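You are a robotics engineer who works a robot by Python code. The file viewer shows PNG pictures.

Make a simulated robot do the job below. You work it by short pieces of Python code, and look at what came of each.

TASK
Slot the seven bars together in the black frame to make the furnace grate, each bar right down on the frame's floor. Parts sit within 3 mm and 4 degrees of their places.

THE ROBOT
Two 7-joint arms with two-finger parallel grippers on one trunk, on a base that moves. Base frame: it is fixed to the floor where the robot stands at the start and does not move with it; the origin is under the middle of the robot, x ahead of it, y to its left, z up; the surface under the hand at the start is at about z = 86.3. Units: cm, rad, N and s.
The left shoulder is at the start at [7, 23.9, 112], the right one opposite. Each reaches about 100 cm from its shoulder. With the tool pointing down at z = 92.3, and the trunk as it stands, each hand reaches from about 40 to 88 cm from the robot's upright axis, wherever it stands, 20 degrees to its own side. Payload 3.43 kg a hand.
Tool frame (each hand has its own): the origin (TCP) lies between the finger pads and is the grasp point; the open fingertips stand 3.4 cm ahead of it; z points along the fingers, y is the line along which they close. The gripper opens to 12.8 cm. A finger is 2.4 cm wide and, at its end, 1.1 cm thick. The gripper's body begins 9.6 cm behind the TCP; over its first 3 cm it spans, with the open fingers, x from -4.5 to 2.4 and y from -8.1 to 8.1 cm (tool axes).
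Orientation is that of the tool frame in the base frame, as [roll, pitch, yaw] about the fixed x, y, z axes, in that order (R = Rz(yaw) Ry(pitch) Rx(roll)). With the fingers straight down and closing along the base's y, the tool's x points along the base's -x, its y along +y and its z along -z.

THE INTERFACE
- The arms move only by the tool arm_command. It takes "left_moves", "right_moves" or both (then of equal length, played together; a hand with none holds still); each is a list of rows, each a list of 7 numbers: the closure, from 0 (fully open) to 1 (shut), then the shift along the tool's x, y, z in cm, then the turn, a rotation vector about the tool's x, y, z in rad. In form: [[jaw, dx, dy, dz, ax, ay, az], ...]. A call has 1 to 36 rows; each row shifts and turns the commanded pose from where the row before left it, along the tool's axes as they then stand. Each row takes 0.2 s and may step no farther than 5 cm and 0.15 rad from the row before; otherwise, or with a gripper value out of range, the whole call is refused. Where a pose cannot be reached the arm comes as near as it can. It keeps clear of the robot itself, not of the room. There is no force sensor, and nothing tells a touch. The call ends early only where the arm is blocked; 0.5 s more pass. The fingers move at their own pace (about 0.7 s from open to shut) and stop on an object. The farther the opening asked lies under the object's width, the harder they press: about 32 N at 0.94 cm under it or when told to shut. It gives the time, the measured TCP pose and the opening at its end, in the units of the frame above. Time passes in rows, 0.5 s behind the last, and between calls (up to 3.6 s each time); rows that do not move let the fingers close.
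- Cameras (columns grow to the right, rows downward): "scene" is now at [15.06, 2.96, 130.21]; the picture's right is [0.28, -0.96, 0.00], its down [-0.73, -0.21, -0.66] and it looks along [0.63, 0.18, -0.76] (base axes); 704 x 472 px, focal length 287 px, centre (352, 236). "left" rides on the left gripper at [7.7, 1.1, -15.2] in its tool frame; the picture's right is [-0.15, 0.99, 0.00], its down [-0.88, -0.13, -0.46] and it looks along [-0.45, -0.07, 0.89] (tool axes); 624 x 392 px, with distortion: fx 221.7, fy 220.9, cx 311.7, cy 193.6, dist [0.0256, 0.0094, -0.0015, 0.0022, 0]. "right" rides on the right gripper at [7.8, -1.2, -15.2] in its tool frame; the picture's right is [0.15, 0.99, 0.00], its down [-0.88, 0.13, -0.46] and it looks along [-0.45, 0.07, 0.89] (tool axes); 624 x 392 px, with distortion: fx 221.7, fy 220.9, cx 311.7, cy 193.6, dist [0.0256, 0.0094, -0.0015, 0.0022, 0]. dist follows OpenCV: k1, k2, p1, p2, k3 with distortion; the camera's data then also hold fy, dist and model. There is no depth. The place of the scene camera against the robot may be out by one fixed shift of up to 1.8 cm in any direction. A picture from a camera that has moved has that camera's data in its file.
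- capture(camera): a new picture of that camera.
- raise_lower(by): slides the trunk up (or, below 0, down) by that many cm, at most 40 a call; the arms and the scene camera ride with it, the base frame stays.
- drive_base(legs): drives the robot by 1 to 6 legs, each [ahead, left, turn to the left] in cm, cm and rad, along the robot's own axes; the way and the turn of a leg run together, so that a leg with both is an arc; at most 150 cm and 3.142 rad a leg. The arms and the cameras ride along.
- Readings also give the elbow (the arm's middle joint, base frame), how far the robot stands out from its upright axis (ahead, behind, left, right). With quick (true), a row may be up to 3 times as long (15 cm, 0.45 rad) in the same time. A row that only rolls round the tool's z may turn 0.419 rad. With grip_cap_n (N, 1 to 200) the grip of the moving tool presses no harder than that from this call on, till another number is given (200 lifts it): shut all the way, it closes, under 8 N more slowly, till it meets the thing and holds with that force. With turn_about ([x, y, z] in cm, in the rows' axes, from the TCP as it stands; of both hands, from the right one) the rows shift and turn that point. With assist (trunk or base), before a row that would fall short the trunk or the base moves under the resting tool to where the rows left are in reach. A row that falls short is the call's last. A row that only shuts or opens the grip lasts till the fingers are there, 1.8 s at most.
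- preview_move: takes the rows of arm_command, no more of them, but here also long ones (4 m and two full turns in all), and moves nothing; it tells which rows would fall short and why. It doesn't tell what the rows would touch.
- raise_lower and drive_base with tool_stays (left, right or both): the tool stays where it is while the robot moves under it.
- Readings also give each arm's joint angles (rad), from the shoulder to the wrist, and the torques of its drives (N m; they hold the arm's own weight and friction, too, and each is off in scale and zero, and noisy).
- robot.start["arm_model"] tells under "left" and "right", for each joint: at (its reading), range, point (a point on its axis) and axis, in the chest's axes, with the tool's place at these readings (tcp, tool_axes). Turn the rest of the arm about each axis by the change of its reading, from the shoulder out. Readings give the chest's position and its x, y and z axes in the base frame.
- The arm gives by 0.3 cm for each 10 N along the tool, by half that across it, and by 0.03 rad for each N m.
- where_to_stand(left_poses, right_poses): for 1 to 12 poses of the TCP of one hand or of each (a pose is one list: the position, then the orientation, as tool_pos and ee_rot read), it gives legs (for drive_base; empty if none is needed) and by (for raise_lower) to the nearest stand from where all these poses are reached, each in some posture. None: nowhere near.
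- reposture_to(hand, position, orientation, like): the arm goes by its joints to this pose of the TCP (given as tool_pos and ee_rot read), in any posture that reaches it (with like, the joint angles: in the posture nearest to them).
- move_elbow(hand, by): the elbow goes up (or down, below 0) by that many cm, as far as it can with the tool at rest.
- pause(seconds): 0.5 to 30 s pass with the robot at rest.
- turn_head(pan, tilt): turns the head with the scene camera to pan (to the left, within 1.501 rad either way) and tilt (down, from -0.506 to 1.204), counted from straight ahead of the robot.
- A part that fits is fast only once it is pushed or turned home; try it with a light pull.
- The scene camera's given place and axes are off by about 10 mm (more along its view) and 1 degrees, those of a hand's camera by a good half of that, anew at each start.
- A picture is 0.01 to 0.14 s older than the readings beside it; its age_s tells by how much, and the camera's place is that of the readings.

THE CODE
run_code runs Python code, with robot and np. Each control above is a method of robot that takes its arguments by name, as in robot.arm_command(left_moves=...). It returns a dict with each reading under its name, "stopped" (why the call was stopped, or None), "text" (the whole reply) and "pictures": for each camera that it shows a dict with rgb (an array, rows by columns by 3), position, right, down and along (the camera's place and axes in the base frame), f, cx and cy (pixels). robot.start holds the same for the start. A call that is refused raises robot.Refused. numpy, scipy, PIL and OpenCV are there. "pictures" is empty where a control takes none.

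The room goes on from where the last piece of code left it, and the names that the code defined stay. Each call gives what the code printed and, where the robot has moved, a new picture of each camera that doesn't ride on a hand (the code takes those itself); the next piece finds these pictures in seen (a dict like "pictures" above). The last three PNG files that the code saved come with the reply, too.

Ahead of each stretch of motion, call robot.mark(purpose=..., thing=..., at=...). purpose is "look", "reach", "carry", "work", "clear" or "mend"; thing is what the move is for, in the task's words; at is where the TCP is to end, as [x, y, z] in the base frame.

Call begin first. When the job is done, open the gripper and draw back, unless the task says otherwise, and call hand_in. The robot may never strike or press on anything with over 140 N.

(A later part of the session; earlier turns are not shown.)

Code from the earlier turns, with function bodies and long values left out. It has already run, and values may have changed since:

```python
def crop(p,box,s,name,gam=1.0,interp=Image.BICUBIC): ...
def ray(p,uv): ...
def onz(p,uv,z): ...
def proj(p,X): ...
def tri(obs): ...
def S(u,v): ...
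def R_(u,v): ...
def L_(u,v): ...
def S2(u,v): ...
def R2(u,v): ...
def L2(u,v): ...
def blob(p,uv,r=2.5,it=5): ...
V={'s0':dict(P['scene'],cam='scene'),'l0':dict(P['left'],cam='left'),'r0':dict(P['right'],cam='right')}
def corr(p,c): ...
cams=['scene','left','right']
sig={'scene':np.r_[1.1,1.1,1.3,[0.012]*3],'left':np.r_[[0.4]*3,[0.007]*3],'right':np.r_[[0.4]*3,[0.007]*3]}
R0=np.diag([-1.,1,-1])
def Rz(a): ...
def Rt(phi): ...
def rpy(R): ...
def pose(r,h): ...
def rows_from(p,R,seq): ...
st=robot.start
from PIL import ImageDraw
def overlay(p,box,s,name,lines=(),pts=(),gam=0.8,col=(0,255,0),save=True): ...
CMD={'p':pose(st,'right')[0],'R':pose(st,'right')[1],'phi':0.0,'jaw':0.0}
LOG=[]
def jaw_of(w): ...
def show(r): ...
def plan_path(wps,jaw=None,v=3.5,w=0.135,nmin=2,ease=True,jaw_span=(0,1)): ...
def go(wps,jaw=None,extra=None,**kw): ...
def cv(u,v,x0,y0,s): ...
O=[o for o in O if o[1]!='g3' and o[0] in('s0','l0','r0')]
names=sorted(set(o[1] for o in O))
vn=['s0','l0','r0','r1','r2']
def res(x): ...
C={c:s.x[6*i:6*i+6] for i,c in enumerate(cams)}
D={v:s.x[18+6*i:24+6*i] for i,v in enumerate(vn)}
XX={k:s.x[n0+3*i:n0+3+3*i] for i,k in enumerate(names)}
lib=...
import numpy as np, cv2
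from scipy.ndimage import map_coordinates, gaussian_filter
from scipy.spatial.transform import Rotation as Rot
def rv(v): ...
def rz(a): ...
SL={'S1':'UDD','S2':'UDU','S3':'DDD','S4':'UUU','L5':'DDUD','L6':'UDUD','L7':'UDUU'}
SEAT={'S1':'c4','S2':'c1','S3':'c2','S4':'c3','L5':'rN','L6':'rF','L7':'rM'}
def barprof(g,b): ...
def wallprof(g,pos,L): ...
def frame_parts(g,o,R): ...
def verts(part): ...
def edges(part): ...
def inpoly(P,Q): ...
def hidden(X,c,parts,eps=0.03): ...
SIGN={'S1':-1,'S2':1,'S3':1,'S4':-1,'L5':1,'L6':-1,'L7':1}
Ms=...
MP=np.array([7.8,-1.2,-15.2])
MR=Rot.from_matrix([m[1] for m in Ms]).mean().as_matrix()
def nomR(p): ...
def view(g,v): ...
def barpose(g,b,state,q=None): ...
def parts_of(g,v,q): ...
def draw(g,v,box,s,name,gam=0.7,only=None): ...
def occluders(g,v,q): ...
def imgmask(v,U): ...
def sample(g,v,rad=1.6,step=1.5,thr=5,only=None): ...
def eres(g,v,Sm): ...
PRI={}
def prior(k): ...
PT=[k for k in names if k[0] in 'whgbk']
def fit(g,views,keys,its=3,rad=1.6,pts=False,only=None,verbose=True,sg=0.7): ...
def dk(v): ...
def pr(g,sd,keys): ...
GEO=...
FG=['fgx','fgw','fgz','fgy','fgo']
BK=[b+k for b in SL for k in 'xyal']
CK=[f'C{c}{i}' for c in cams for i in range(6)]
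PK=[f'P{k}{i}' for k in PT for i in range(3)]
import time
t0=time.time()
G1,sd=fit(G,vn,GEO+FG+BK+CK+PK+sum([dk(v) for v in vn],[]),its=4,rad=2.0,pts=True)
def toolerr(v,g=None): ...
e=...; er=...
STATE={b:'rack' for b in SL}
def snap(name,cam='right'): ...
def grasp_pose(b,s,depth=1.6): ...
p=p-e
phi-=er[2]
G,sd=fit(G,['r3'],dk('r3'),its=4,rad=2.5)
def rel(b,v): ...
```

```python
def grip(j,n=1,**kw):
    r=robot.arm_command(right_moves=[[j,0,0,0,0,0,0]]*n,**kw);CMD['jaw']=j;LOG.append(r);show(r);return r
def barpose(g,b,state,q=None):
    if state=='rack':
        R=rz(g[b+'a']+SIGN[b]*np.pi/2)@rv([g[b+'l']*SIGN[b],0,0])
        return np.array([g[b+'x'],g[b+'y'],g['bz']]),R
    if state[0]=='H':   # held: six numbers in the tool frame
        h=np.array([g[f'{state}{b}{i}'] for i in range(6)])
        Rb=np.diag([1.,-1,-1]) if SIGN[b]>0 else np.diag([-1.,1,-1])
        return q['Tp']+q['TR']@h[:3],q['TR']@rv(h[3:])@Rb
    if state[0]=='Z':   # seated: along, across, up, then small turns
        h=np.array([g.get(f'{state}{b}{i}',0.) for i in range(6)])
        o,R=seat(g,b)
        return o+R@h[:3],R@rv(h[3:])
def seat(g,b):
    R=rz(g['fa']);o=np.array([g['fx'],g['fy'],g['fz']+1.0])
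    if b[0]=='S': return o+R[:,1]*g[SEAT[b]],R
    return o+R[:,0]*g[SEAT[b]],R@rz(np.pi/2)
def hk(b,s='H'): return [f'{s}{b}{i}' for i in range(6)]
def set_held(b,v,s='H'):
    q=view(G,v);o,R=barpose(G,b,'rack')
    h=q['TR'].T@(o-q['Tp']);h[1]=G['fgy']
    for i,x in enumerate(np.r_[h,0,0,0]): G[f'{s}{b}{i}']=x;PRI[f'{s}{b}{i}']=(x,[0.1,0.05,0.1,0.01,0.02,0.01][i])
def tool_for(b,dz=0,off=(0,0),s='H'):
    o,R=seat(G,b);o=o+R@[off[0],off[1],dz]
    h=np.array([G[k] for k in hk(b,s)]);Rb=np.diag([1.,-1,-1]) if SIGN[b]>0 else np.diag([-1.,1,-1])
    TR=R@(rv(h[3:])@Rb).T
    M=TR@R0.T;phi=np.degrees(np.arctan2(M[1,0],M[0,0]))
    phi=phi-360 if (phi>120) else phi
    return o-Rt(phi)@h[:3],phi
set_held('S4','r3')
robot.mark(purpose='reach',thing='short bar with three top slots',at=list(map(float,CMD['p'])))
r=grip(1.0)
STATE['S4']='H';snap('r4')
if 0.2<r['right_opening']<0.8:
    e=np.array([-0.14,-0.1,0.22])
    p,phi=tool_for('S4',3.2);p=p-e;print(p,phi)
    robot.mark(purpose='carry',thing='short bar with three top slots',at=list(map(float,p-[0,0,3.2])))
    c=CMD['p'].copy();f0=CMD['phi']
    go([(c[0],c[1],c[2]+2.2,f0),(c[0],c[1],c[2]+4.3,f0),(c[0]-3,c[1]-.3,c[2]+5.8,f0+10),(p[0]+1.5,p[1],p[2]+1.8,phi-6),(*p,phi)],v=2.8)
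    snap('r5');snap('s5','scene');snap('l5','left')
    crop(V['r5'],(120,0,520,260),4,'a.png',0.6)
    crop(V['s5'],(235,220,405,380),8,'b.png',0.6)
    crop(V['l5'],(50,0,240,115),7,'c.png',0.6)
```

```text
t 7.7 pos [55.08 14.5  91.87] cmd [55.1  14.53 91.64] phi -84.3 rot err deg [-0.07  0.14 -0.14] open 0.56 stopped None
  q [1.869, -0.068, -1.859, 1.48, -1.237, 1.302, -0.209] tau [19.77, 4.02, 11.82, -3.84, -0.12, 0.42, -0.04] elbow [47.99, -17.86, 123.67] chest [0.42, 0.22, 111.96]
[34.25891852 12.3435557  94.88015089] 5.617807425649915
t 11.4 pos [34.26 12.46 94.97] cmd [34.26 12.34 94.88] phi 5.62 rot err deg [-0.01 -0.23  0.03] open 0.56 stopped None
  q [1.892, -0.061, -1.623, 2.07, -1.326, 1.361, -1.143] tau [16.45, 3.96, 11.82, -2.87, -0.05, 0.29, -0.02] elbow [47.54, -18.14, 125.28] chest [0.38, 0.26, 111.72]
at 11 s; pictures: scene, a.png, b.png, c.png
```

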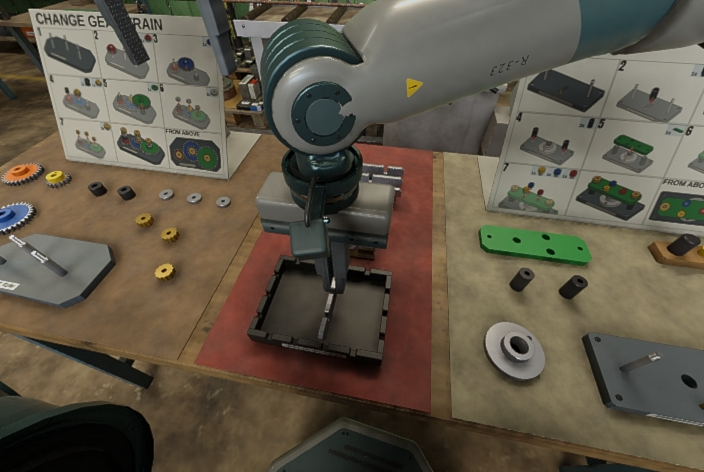

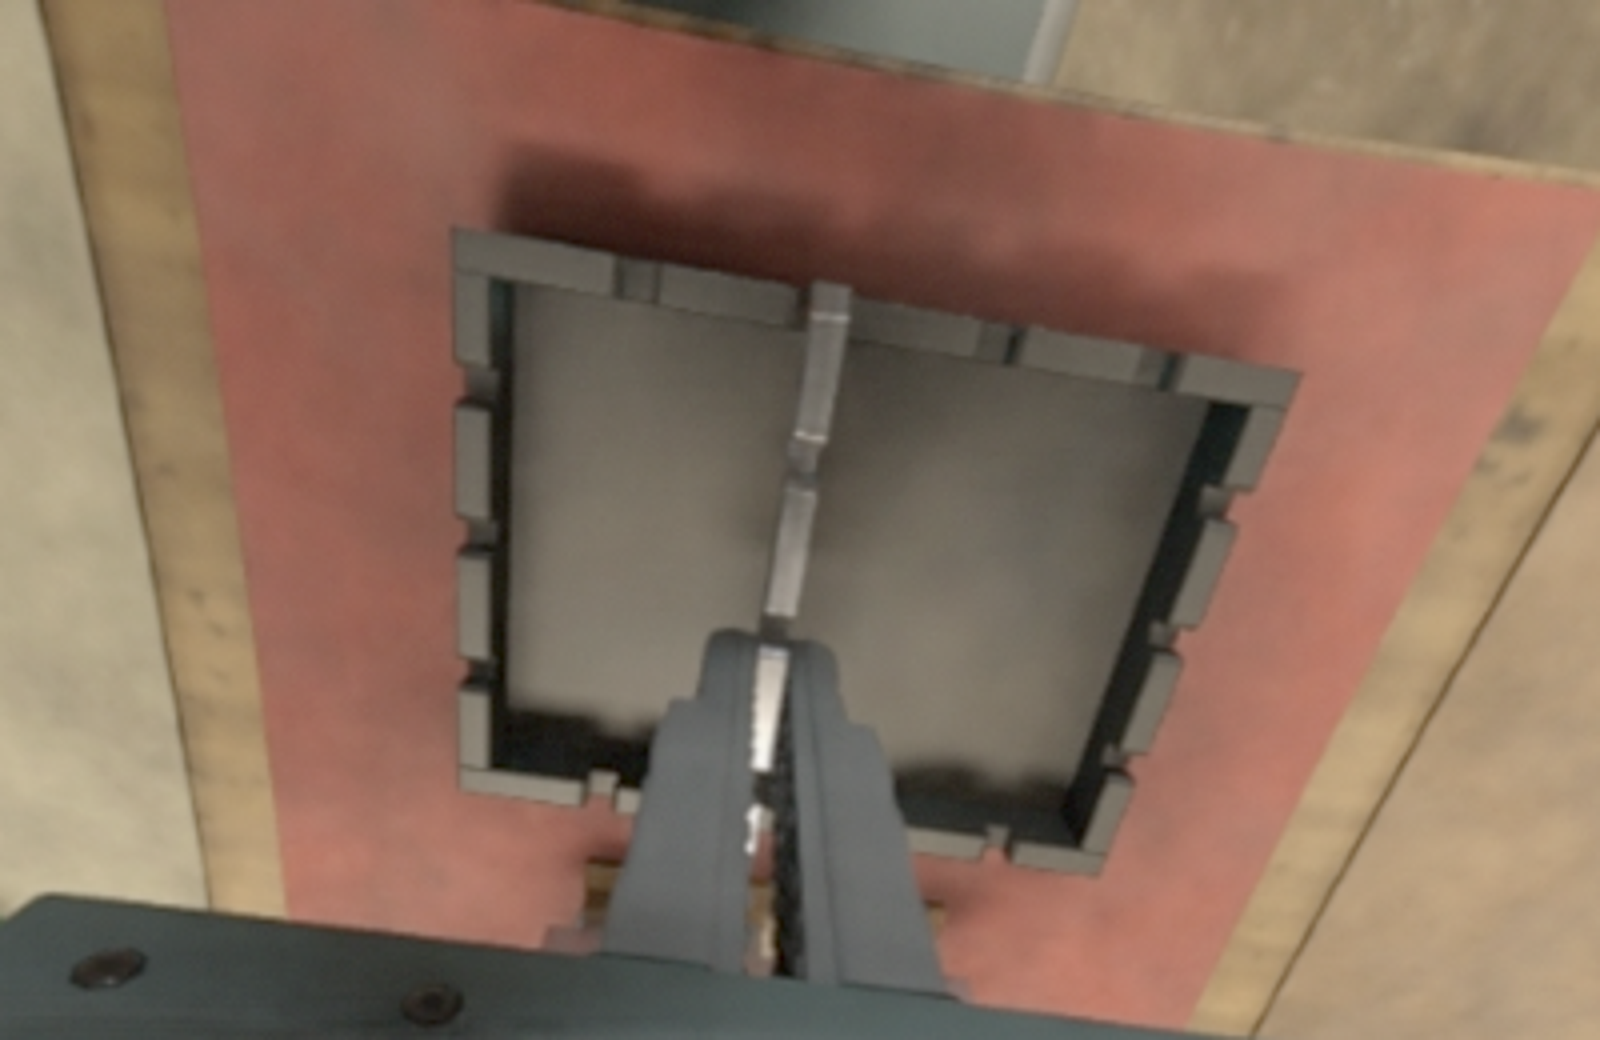

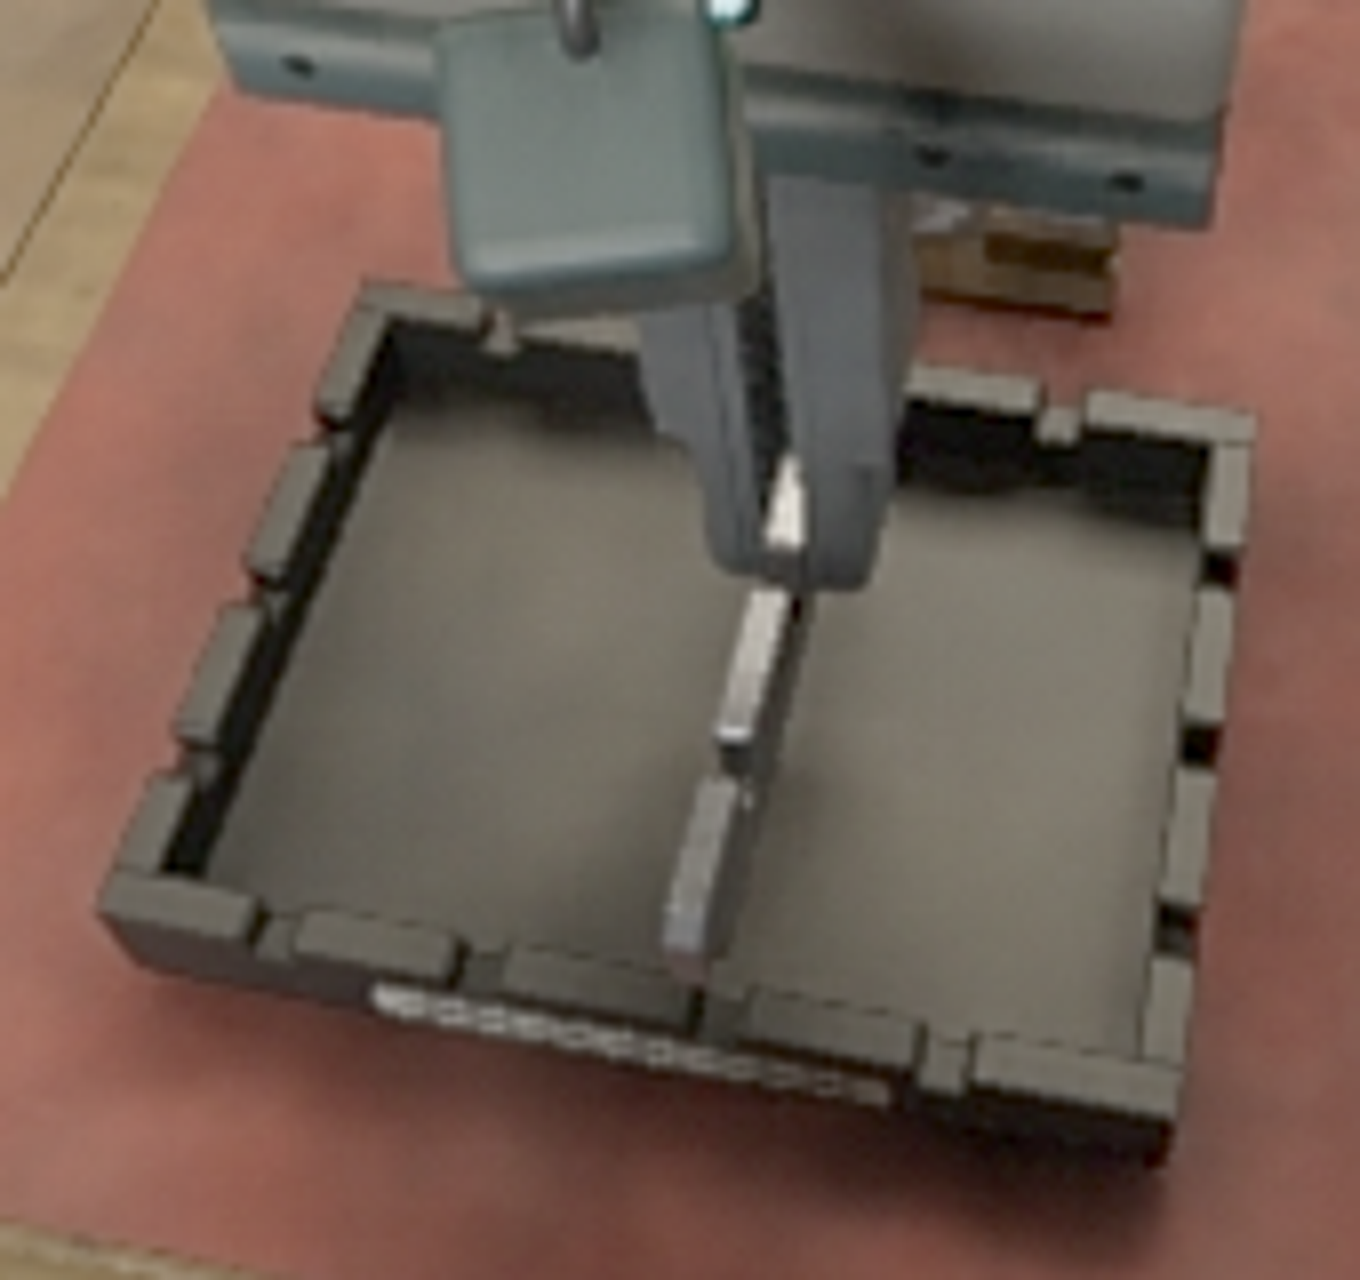

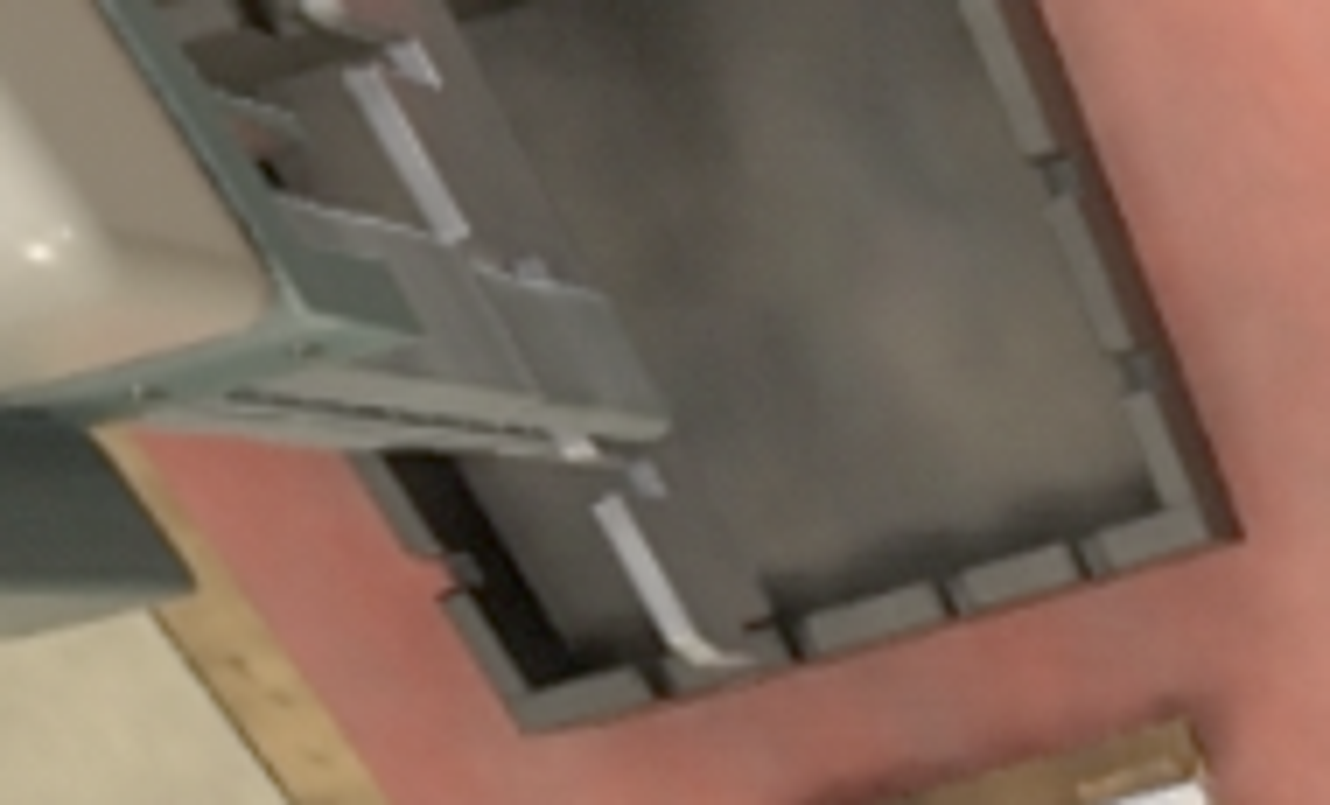

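```python
def imgmask(v,U):
    h,w=V[v]['rgb'].shape[:2]
    m=(U[:,0]>3)&(U[:,0]<w-4)&(U[:,1]>3)&(U[:,1]<h-4)
    if V[v]['cam']=='right': m&=(U[:,1]<220+(U[:,0]-130)*0.103)|((U[:,0]<120)&(U[:,1]<220+(120-U[:,0])*0.75)&(U[:,1]<260))
    if V[v]['cam']=='left': m&=(U[:,1]<230)&~((U[:,0]>195-(U[:,1]-195)*0.9)&(U[:,0]<254)&(U[:,1]>170)&(U[:,0]+U[:,1]>395))
    for poly in V[v].get('mask',[]): m&=~inpoly(np.array(poly,float),U)
    return m
for v in ('r4','r5'):
    G,sd=fit(G,[v],dk(v),its=4,rad=3,only=['w','floor']+[b for b in SL if V[v]['state'][b]=='rack']);pr(G,sd,dk(v))
vs=vn+['r3','r4','r5']
t0=time.time()
G,sd=fit(G,vs,GEO+FG+BK+CK+PK+sum([dk(v) for v in vs],[])+hk('S4'),its=3,rad=1.6,pts=True)
print(time.time()-t0)
for ks in (GEO,FG,BK,CK,sum([dk(v) for v in vs[2:]],[]),hk('S4')): pr(G,sd,ks)
print([round(PRI[k][0],3) for k in hk('S4')])
for v in vs[2:]: toolerr(v)
def err(b,v,g=None):
    g=g or G
    o,R=barpose(g,b,V[v]['state'][b],view(g,v));o0,R0_=seat(g,b)
    d=(o-o0)@R0_;a=np.degrees(Rot.from_matrix(R0_.T@R).as_rotvec())
    print(b,v,'offset along,across,up',d.round(3),'lean,pitch,yaw deg',a.round(2));return d,a
err('S4','r5')
draw(G,'r5',(220,40,460,240),6.5,'a.png',0.6)
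draw(G,'r4',(220,20,420,240),6,'b.png',0.6)
```

```text
{'r4': (2312, 0.27)}
Dr4_0=-0.037±0.008, Dr4_1=-0.097±0.012, Dr4_2=0.0433±0.0048, Dr4_3=0.0014±0.0006, Dr4_4=0.0006±0.0003, Dr4_5=-0.0005±0.0002
{'r5': (742, 0.24)}
Dr5_0=0.096±0.035, Dr5_1=-0.126±0.032, Dr5_2=0.095±0.012, Dr5_3=0.0018±0.0014, Dr5_4=0.0007±0.0013, Dr5_5=-0.0003±0.0008
{'s0': (1047, 0.31), 'l0': (807, 0.19), 'r0': (1176, 0.2), 'r1': (1376, 0.23), 'r2': (2029, 0.21), 'r3': (2437, 0.2), 'r4': (2556, 0.19), 'r5': (995, 0.23)}
29.961103200912476
fx=32.722±0.063, fy=13.563±0.056, fz=89.135±0.082, fa=0.0996±0.0014, Lh=9.280±0.020, Wh=6.775±0.015, tw=0.7654±0.0040, c1=6.182±0.015, c2=2.591±0.009, c3=-1.599±0.017, c4=-5.392±0.015, rF=3.199±0.013, rM=-0.408±0.011, rN=-3.788±0.012, nw=0.688±0.008, nc=0.190±0.007, ncz=0.129±0.013, nd=0.809±0.009, fh=2.735±0.010, fd=2.186±0.013, t=0.6437±0.0027, H=3.048±0.034, LS=6.779±0.016, LL=9.265±0.022, ear=0.836±0.012, eh=1.673±0.024, ch=0.473±0.006, sw=0.716±0.008, sc=0.096±0.011, scz=0.241±0.061, sd=1.594±0.017, bz=90.108±0.080
fgx=0.084±0.057, fgw=2.337±0.016, fgz=3.405±0.029, fgy=-0.051±0.037, fgo=0.060±0.006
S1x=44.647±0.050, S1y=14.751±0.052, S1a=0.0991±0.0015, S1l=-0.009±0.007, S2x=48.024±0.047, S2y=15.093±0.052, S2a=0.0984±0.0015, S2l=-0.005±0.006, S3x=51.412±0.046, S3y=15.444±0.053, S3a=0.1000±0.0018, S3l=0.000±0.013, S4x=54.790±0.046, S4y=15.799±0.053, S4a=0.1000±0.0018, S4l=-0.005±0.009, L5x=58.177±0.048, L5y=16.133±0.054, L5a=0.0993±0.0016, L5l=0.0013±0.0041, L6x=61.570±0.050, L6y=16.463±0.055, L6a=0.0998±0.0015, L6l=0.0118±0.0048, L7x=64.952±0.054, L7y=16.806±0.057, L7a=0.0997±0.0015, L7l=0.020±0.006
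Cscene0=-0.845±0.112, Cscene1=1.585±0.123, Cscene2=2.008±0.118, Cscene3=-0.0172±0.0025, Cscene4=-0.0055±0.0024, Cscene5=0.0029±0.0023, Cleft0=-0.304±0.116, Cleft1=0.276±0.116, Cleft2=-0.248±0.115, Cleft3=0.0011±0.0025, Cleft4=-0.0033±0.0023, Cleft5=0.0030±0.0023, Cright0=0.076±0.041, Cright1=0.531±0.057, Cright2=-0.456±0.056, Cright3=-0.0053±0.0010, Cright4=0.0016±0.0009, Cright5=-0.0082±0.0012
Dr0_0=-0.010±0.057, Dr0_1=-0.008±0.058, Dr0_2=0.066±0.051, Dr0_3=0.0000±0.0013, Dr0_4=-0.0006±0.0011, Dr0_5=0.0002±0.0010, Dr1_0=0.024±0.047, Dr1_1=0.033±0.048, Dr1_2=-0.084±0.037, Dr1_3=-0.0003±0.0013, Dr1_4=-0.0008±0.0011, Dr1_5=0.0000±0.0010, Dr2_0=0.028±0.038, Dr2_1=0.050±0.039, Dr2_2=-0.028±0.032, Dr2_3=-0.0011±0.0011, Dr2_4=-0.0003±0.0009, Dr2_5=0.0005±0.0008, Dr3_0=-0.046±0.038, Dr3_1=0.025±0.038, Dr3_2=0.031±0.035, Dr3_3=0.0004±0.0010, Dr3_4=0.0001±0.0009, Dr3_5=-0.0011±0.0008, Dr4_0=0.005±0.038, Dr4_1=-0.046±0.038, Dr4_2=-0.028±0.035, Dr4_3=0.0010±0.0010, Dr4_4=-0.0003±0.0009, Dr4_5=-0.0002±0.0008, Dr5_0=0.012±0.055, Dr5_1=-0.047±0.054, Dr5_2=0.049±0.039, Dr5_3=0.0007±0.0015, Dr5_4=-0.0005±0.0014, Dr5_5=-0.0004±0.0011
HS40=1.389±0.051, HS41=-0.077±0.037, HS42=1.852±0.072, HS43=0.004±0.008, HS44=-0.004±0.013, HS45=0.0012±0.0033
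[np.float64(1.391), np.float64(-0.083), np.float64(1.866), np.float64(0.0), np.float64(0.0), np.float64(0.0)]
r0 true-cmd [-0.037  0.118  0.13 ] rot [-0.07  0.04 -0.04]  reading-cmd [0. 0. 0.]
r1 true-cmd [-0.088 -0.094  0.397] rot [-0.11  0.02  0.08]  reading-cmd [-0.03  0.    0.33]
r2 true-cmd [-0.104 -0.198  0.263] rot [ 0.06 -0.07 -0.1 ]  reading-cmd [ 0.04 -0.13  0.18]
r3 true-cmd [-0.122 -0.08   0.333] rot [ 0.02 -0.02 -0.07]  reading-cmd [-0.06  0.01  0.22]
r4 true-cmd [-0.081 -0.124  0.342] rot [ 0.    0.05 -0.07]  reading-cmd [-0.02 -0.03  0.23]
r5 true-cmd [-0.105 -0.015  0.232] rot [-0.08 -0.3  -0.03]  reading-cmd [0.   0.12 0.09]
S4 r5 offset along,across,up [-0.078  0.151  3.118] lean,pitch,yaw deg [-0.32 -0.53 -0.19]
at 11 s; pictures: a.png, b.png
```

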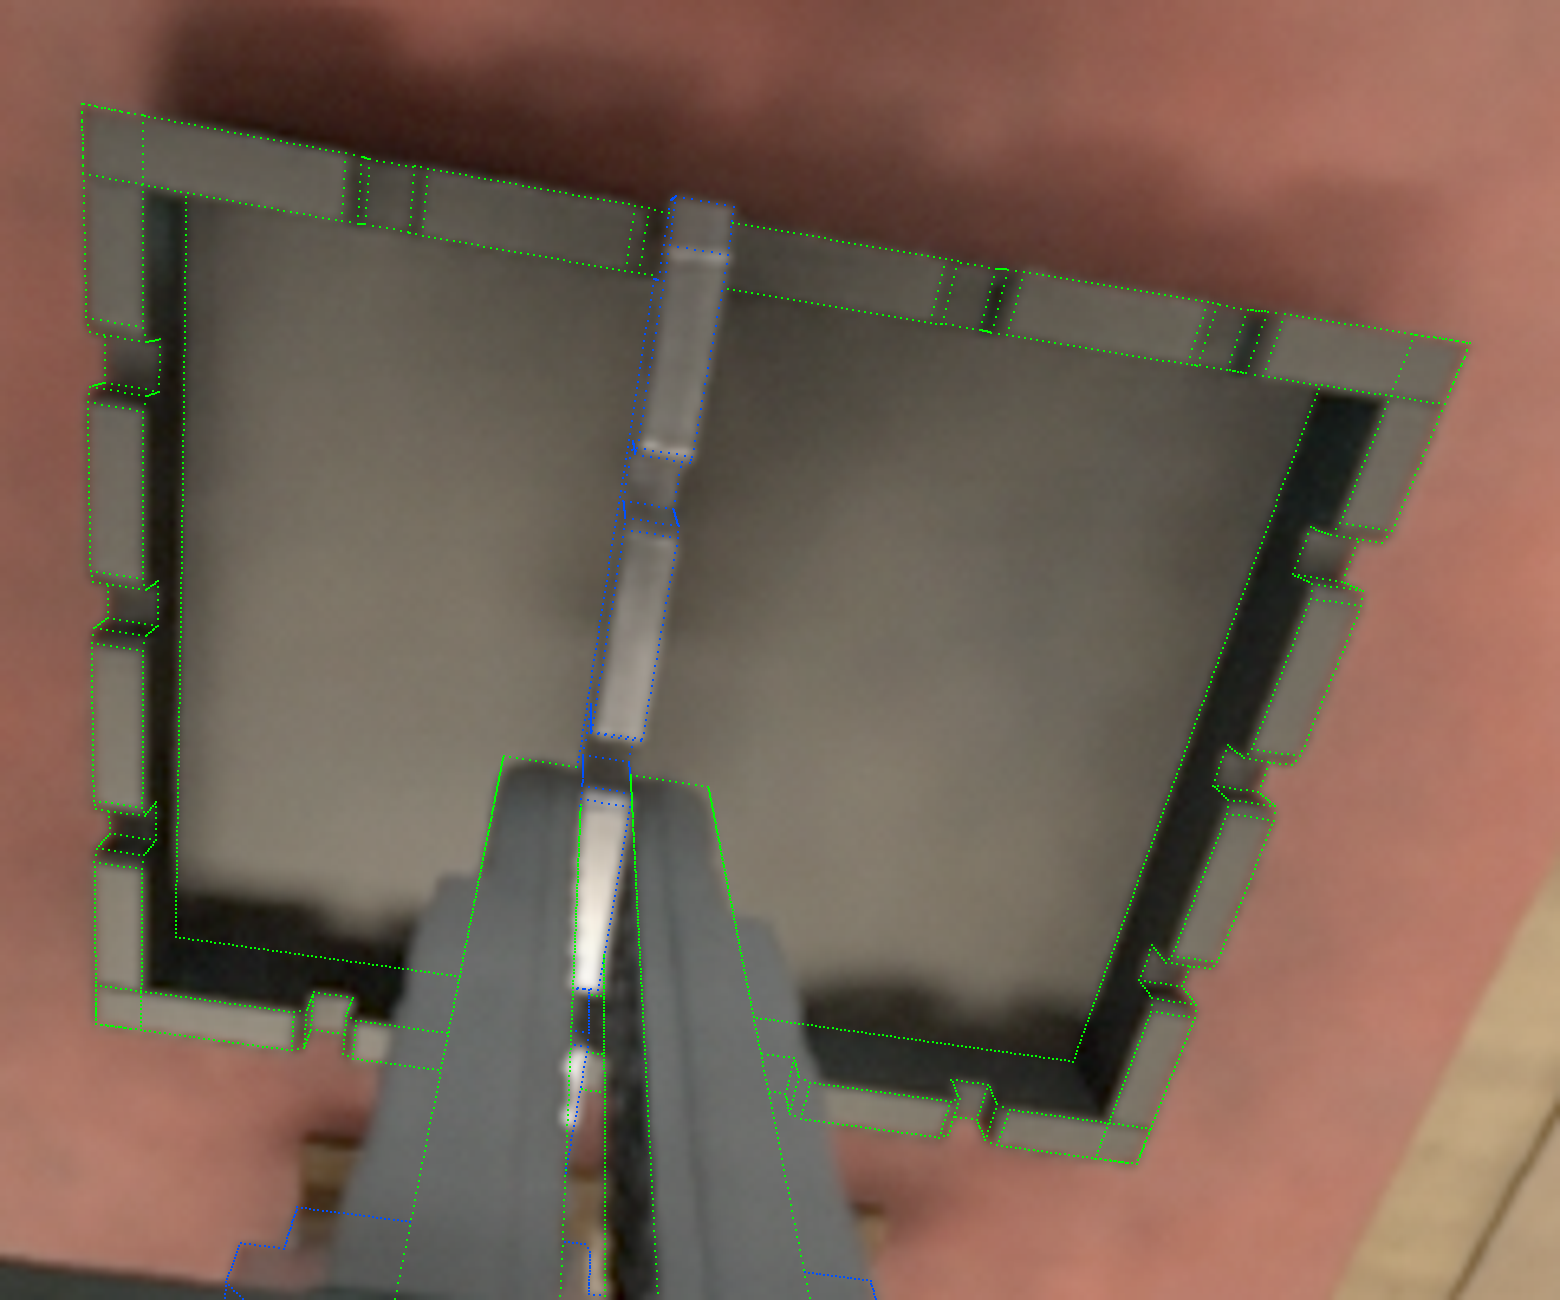

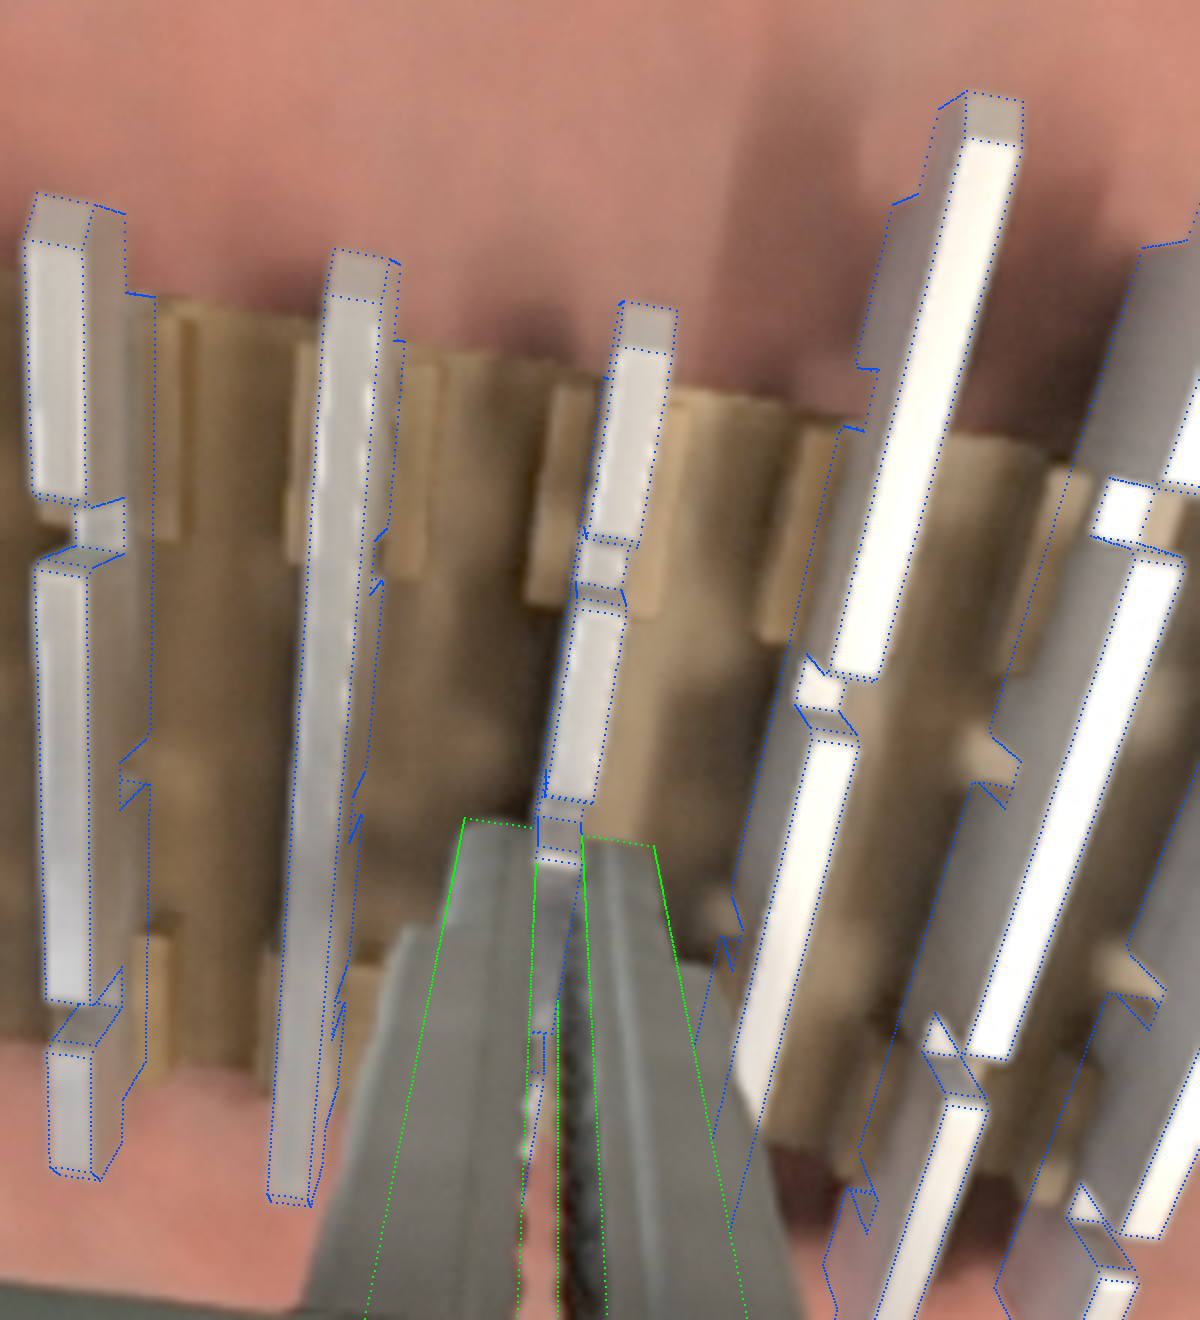

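```python
cnt=[5]
def look(b=None,rad=2.5,held=True,tag='H'):
    cnt[0]+=1;v=f'r{cnt[0]}';snap(v)
    global G
    G,sd=fit(G,[v],dk(v),its=4,rad=rad,only=['w','floor']+[x for x in SL if V[v]['state'][x] and V[v]['state'][x][0]!='H'],verbose=True)
    toolerr(v)
    if b and held:
        d,a=err(b,v)
        keep={k:PRI[k] for k in hk(b,tag)}
        for i,k in enumerate(hk(b,tag)): PRI[k]=(G[k],[0.2,0.1,0.2,0.02,0.04,0.02][i])
        g2,sd=fit(G,[v],hk(b,tag),its=3,rad=2,only=[b],verbose=False);PRI.update(keep)
        print('  in-hand change',np.array([g2[k]-G[k] for k in hk(b,tag)]).round(3));err(b,v,g2)
        return v,d,a
    return v
def nudge(b,d,a,up,gain=1.0,v=1.2,yawgain=0.7,lateral_first=True):
    o,R=seat(G,b);c=CMD['p'].copy()
    dd=d+np.cross(np.radians(a),[0,0,-1.8])
    p=c-gain*R@[dd[0],dd[1],0];p[2]+=up-d[2];phi=CMD['phi']-yawgain*a[2]
    w=[(p[0],p[1],c[2]+0.45*(p[2]-c[2]),phi),(*p,phi)] if lateral_first else [(*p,phi)]
    return go(w,v=v)
d,a=err('S4','r5')
nudge('S4',d,a,2.3)
v,d,a=look('S4')
```

```text
S4 r5 offset along,across,up [-0.078  0.151  3.118] lean,pitch,yaw deg [-0.32 -0.53 -0.19]
t 12.2 pos [34.31 12.27 94.04] cmd [34.33 12.21 94.06] phi 5.75 rot err deg [-0.01 -0.23 -0.21] open 0.56 stopped None
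  q [1.878, -0.059, -1.639, 2.075, -1.346, 1.354, -1.14] tau [16.61, 3.92, 12.22, -2.88, -0.05, 0.23, -0.03] elbow [47.48, -18.11, 124.57] chest [0.4, 0.26, 111.71]
{'r6': (801, 0.27)}
r6 true-cmd [-0.079 -0.02   0.158] rot [-0.04 -0.29 -0.23]  reading-cmd [-0.02  0.06 -0.02]
S4 r6 offset along,across,up [0.009 0.006 2.226] lean,pitch,yaw deg [-0.28 -0.53 -0.26]
  in-hand change [-0.004  0.002 -0.09  -0.001  0.006 -0.001]
S4 r6 offset along,across,up [0.013 0.008 2.315] lean,pitch,yaw deg [-0.23 -0.18 -0.2 ]
at 12 s; pictures: scene
```

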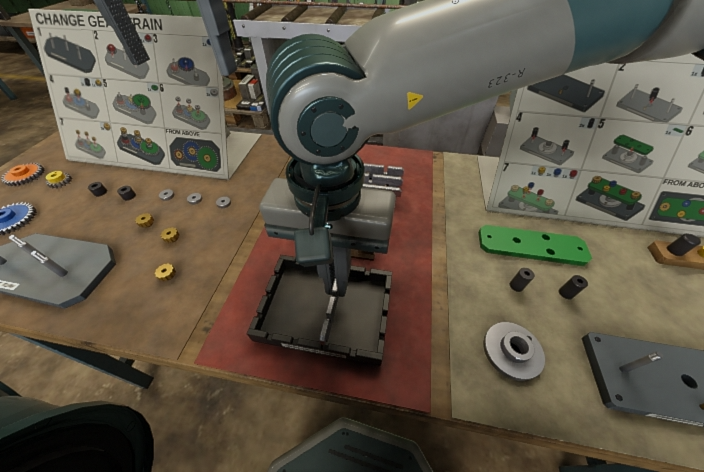

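```python
nudge('S4',d,a,0.8,lateral_first=False,v=1.0)
v,d,a=look('S4')
draw(G,v,(210,30,470,240),6,'a.png',0.6)
```

```text
t 13.4 pos [34.21 12.24 92.64] cmd [34.31 12.21 92.64] phi 5.93 rot err deg [-0.01 -0.23 -0.4 ] open 0.56 stopped None
  q [1.857, -0.066, -1.663, 2.079, -1.377, 1.342, -1.129] tau [15.95, 3.4, 11.79, -3.79, -0.11, 0.41, -0.02] elbow [48.0, -17.85, 123.44] chest [0.39, 0.25, 111.71]
{'r7': (834, 0.3)}
r7 true-cmd [-0.062  0.049  0.141] rot [-0.06 -0.24 -0.41]  reading-cmd [-0.1   0.03  0.  ]
S4 r7 offset along,across,up [0.005 0.075 0.785] lean,pitch,yaw deg [-0.29 -0.48 -0.25]
  in-hand change [-0.001  0.01  -0.081 -0.001  0.007 -0.002]
S4 r7 offset along,across,up [0.005 0.085 0.866] lean,pitch,yaw deg [-0.21 -0.11 -0.14]
at 13 s; pictures: scene, a.png
```

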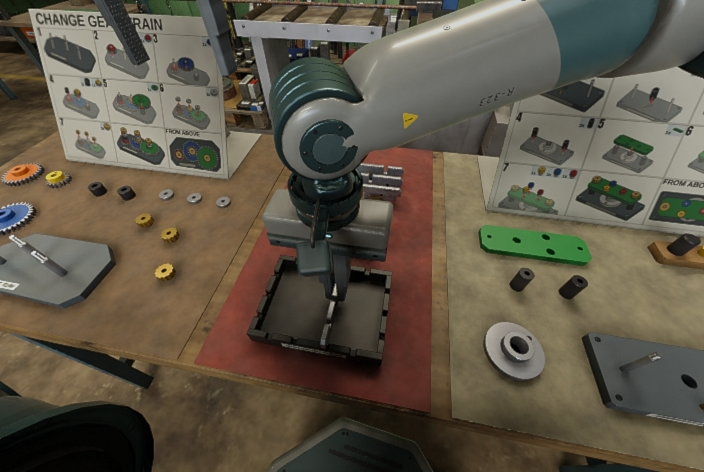

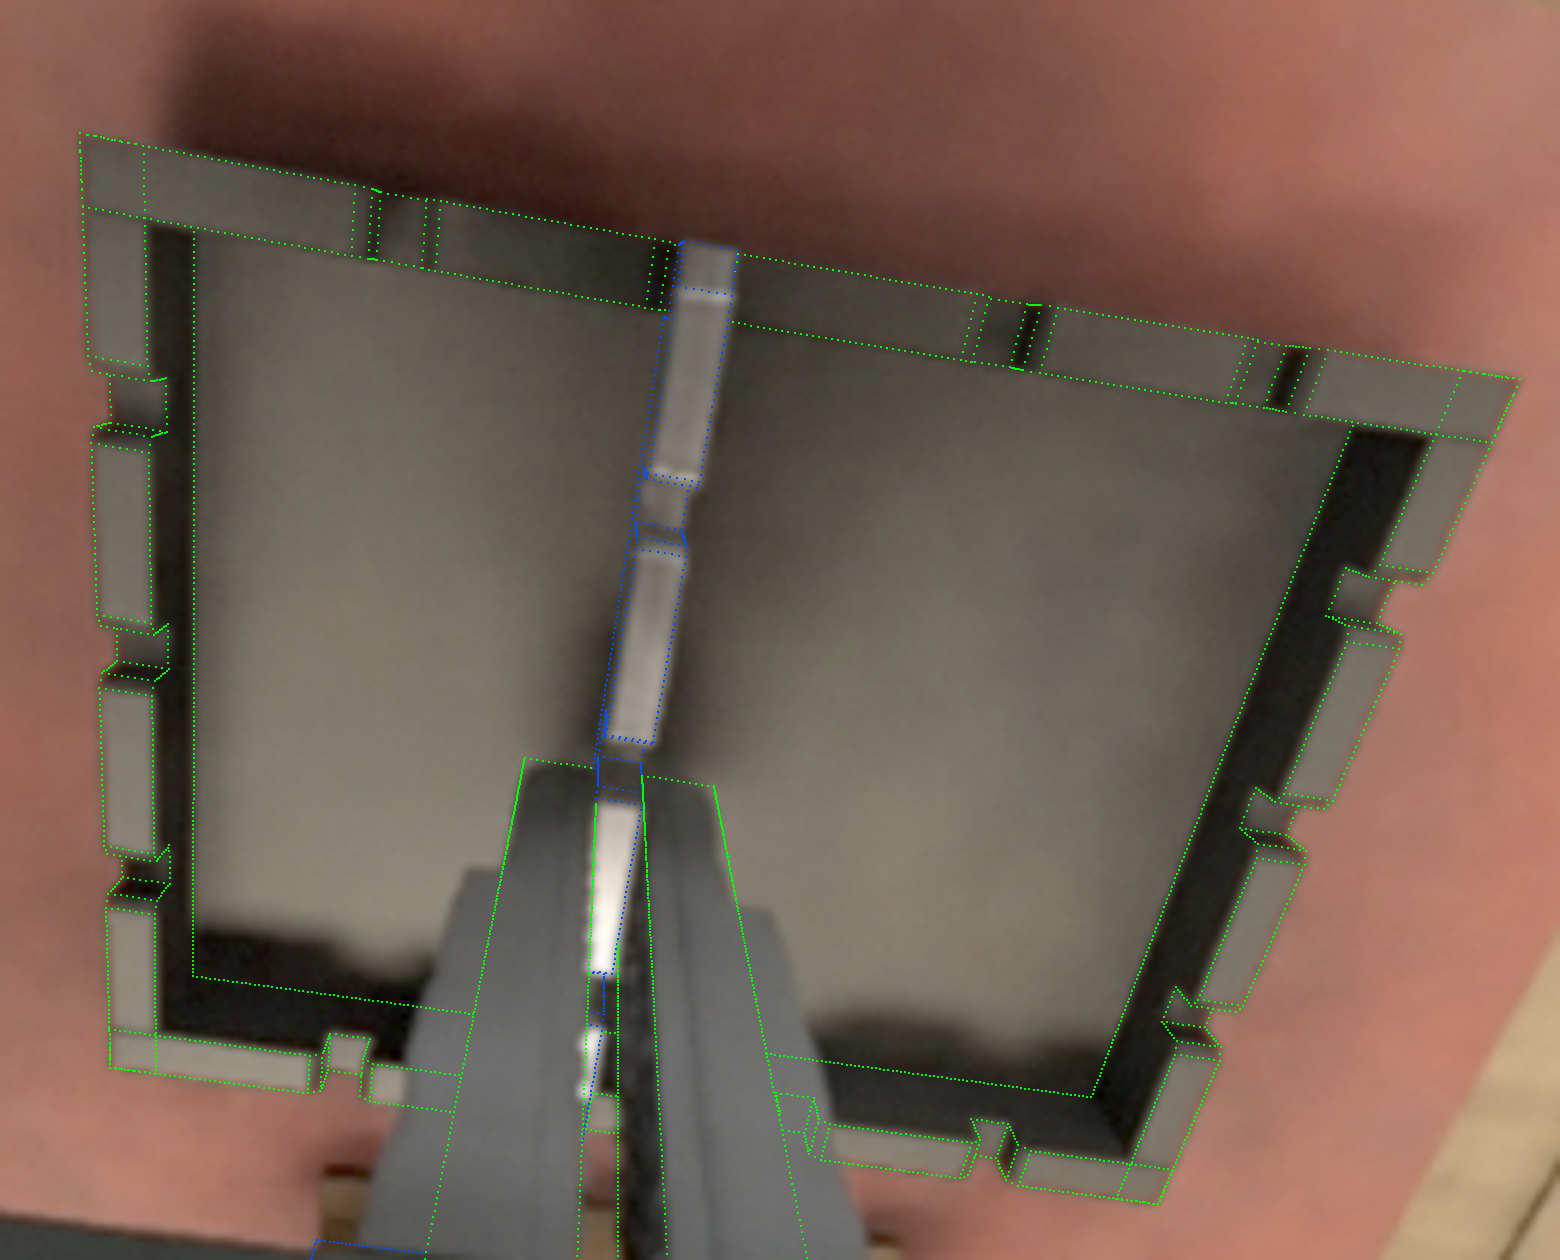

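```python
nudge('S4',d,a,-0.22,v=0.6,yawgain=0.3)
v,d,a=look('S4')
draw(G,v,(210,30,470,240),6,'a.png',0.6)
```

```text
t 14.4 pos [34.32 12.07 91.82] cmd [34.29 12.14 91.63] phi 6.01 rot err deg [-0.09 -0.01 -0.24] open 0.56 stopped None
  q [1.843, -0.065, -1.676, 2.084, -1.393, 1.335, -1.129] tau [16.06, 3.08, 9.55, -1.47, 0.01, 1.01, -0.12] elbow [48.14, -17.88, 122.89] chest [0.37, 0.27, 111.72]
{'r8': (905, 0.28)}
r8 true-cmd [-0.088 -0.019  0.352] rot [-0.06 -0.06 -0.17]  reading-cmd [ 0.03 -0.07  0.19]
S4 r8 offset along,across,up [-0.053 -0.062 -0.005] lean,pitch,yaw deg [-0.28 -0.3   0.06]
  in-hand change [ 0.003  0.006 -0.086 -0.001  0.003  0.002]
S4 r8 offset along,across,up [-0.057 -0.056  0.081] lean,pitch,yaw deg [-0.21 -0.12 -0.05]
at 14 s; pictures: scene, a.png
```

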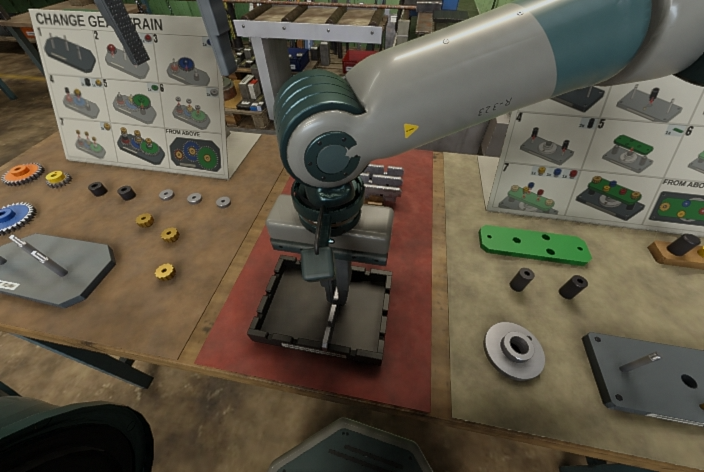

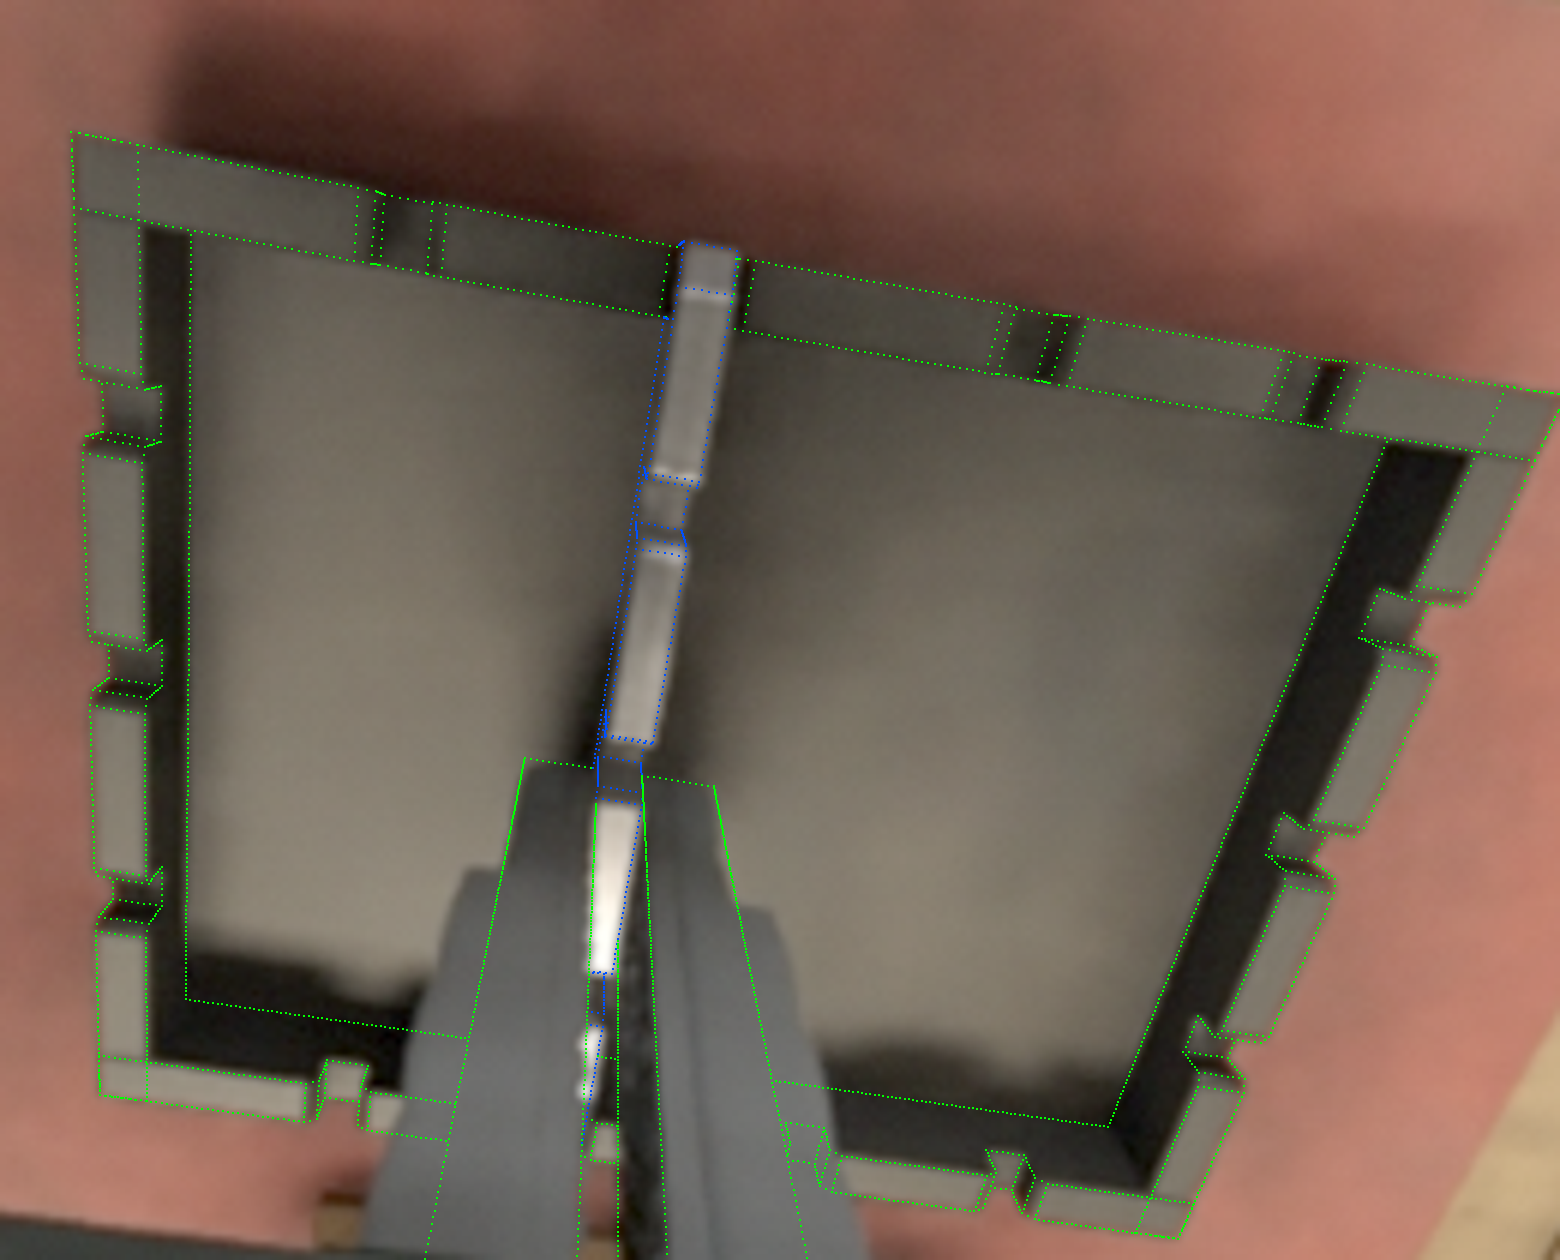

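```python
def zk(b): return hk(b,'Z')
def seated(b):
    STATE[b]='Z'
    for i,k in enumerate(zk(b)): G[k]=0.;PRI[k]=(0,[0.1,0.1,0.3,0.04,0.03,0.01][i])
def run(seq,q,j1):
    rows=rows_from(CMD['p'],CMD['R'],seq)
    r=robot.arm_command(right_moves=rows)
    CMD.update(p=q[:3].copy(),R=Rt(q[3]),phi=float(q[3]),jaw=j1)
    LOG.append(r);show(r)
    if r['stopped'] or 'short' in r['text']: print(r['text'])
    return r
OPEN=2.3
def release_and_reach(bprev,b,s,name,nameprev,e=np.array([-0.11,-0.1,0.33]),wopen=OPEN):
    c=CMD['p'].copy();f0=CMD['phi']
    robot.mark(purpose='clear',thing=nameprev,at=[float(c[0]),float(c[1]),float(c[2]+3)])
    grip(jaw_of(wopen));seated(bprev)
    p,phi=grasp_pose(b,s);p=p-e;phi+=0.07
    robot.mark(purpose='reach',thing=name,at=list(map(float,p)))
    df=phi-f0;u=(p-c)*[1,1,0];u/=np.linalg.norm(u)
    w=[(c[0],c[1],c[2]+1.4,f0),(c[0],c[1],c[2]+2.8,f0),(*(c+u*2.5+[0,0,4.6]),f0+np.sign(df)*min(8,abs(df)/3)),(*(p-u*2.5+[0,0,4.6]),phi-np.sign(df)*min(5,abs(df)/3)),(*(p+[0,0,3.0]),phi),(*(p+[0,0,1.5]),phi),(*p,phi)]
    seq,q,j1=plan_path(w,jaw=jaw_of(OPEN),v=3.0,jaw_span=(0.3,0.6))
    # slow the last stretch
    pv=robot.preview_move(right_moves=rows_from(CMD['p'],CMD['R'],seq))['text']
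    print(len(seq),pv)
    assert 'every row' in pv
    return run(seq,q,j1)
r=release_and_reach('S4','L7',0.5,'long bar with three top slots','short bar with three top slots')
v=look();rel('L7',v)
draw(G,v,(60,0,480,245),3.8,'a.png')
snap('s9','scene');crop(V['s9'],(235,220,405,380),7,'b.png',0.6)
```

```text
t 15.0 pos [34.25 12.12 91.67] cmd [34.29 12.14 91.63] phi 6.01 rot err deg [-0.11  0.16 -0.24] open 2.33 stopped None
  q [1.84, -0.065, -1.679, 2.084, -1.395, 1.333, -1.131] tau [16.58, 2.63, 11.49, -2.05, -0.05, 0.43, 0.06] elbow [48.25, -17.9, 122.73] chest [0.4, 0.25, 111.71]
17 every row is in reach
t 18.8 pos [65.04 17.13 91.89] cmd [65.07 17.33 91.58] phi -84.22 rot err deg [ 0.05  0.1  -0.33] open 2.33 stopped None
  q [1.777, -0.208, -1.85, 0.977, -1.222, 1.421, -0.536] tau [20.85, 2.32, 9.05, -4.04, -0.11, 0.34, -0.09] elbow [47.58, -11.93, 119.51] chest [0.36, 0.27, 112.04]
{'r9': (1756, 0.26)}
r9 true-cmd [-0.061 -0.249  0.338] rot [-0.02  0.12 -0.32]  reading-cmd [-0.03 -0.2   0.31]
fingertip centre in bar frame (s,w,z) [ 0.347 -0.059 -1.591] tool x, z in bar frame [ 1.     -0.0043 -0.    ] [-1.000e-04 -1.780e-02 -9.998e-01]
at 19 s; pictures: scene, a.png, b.png
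```

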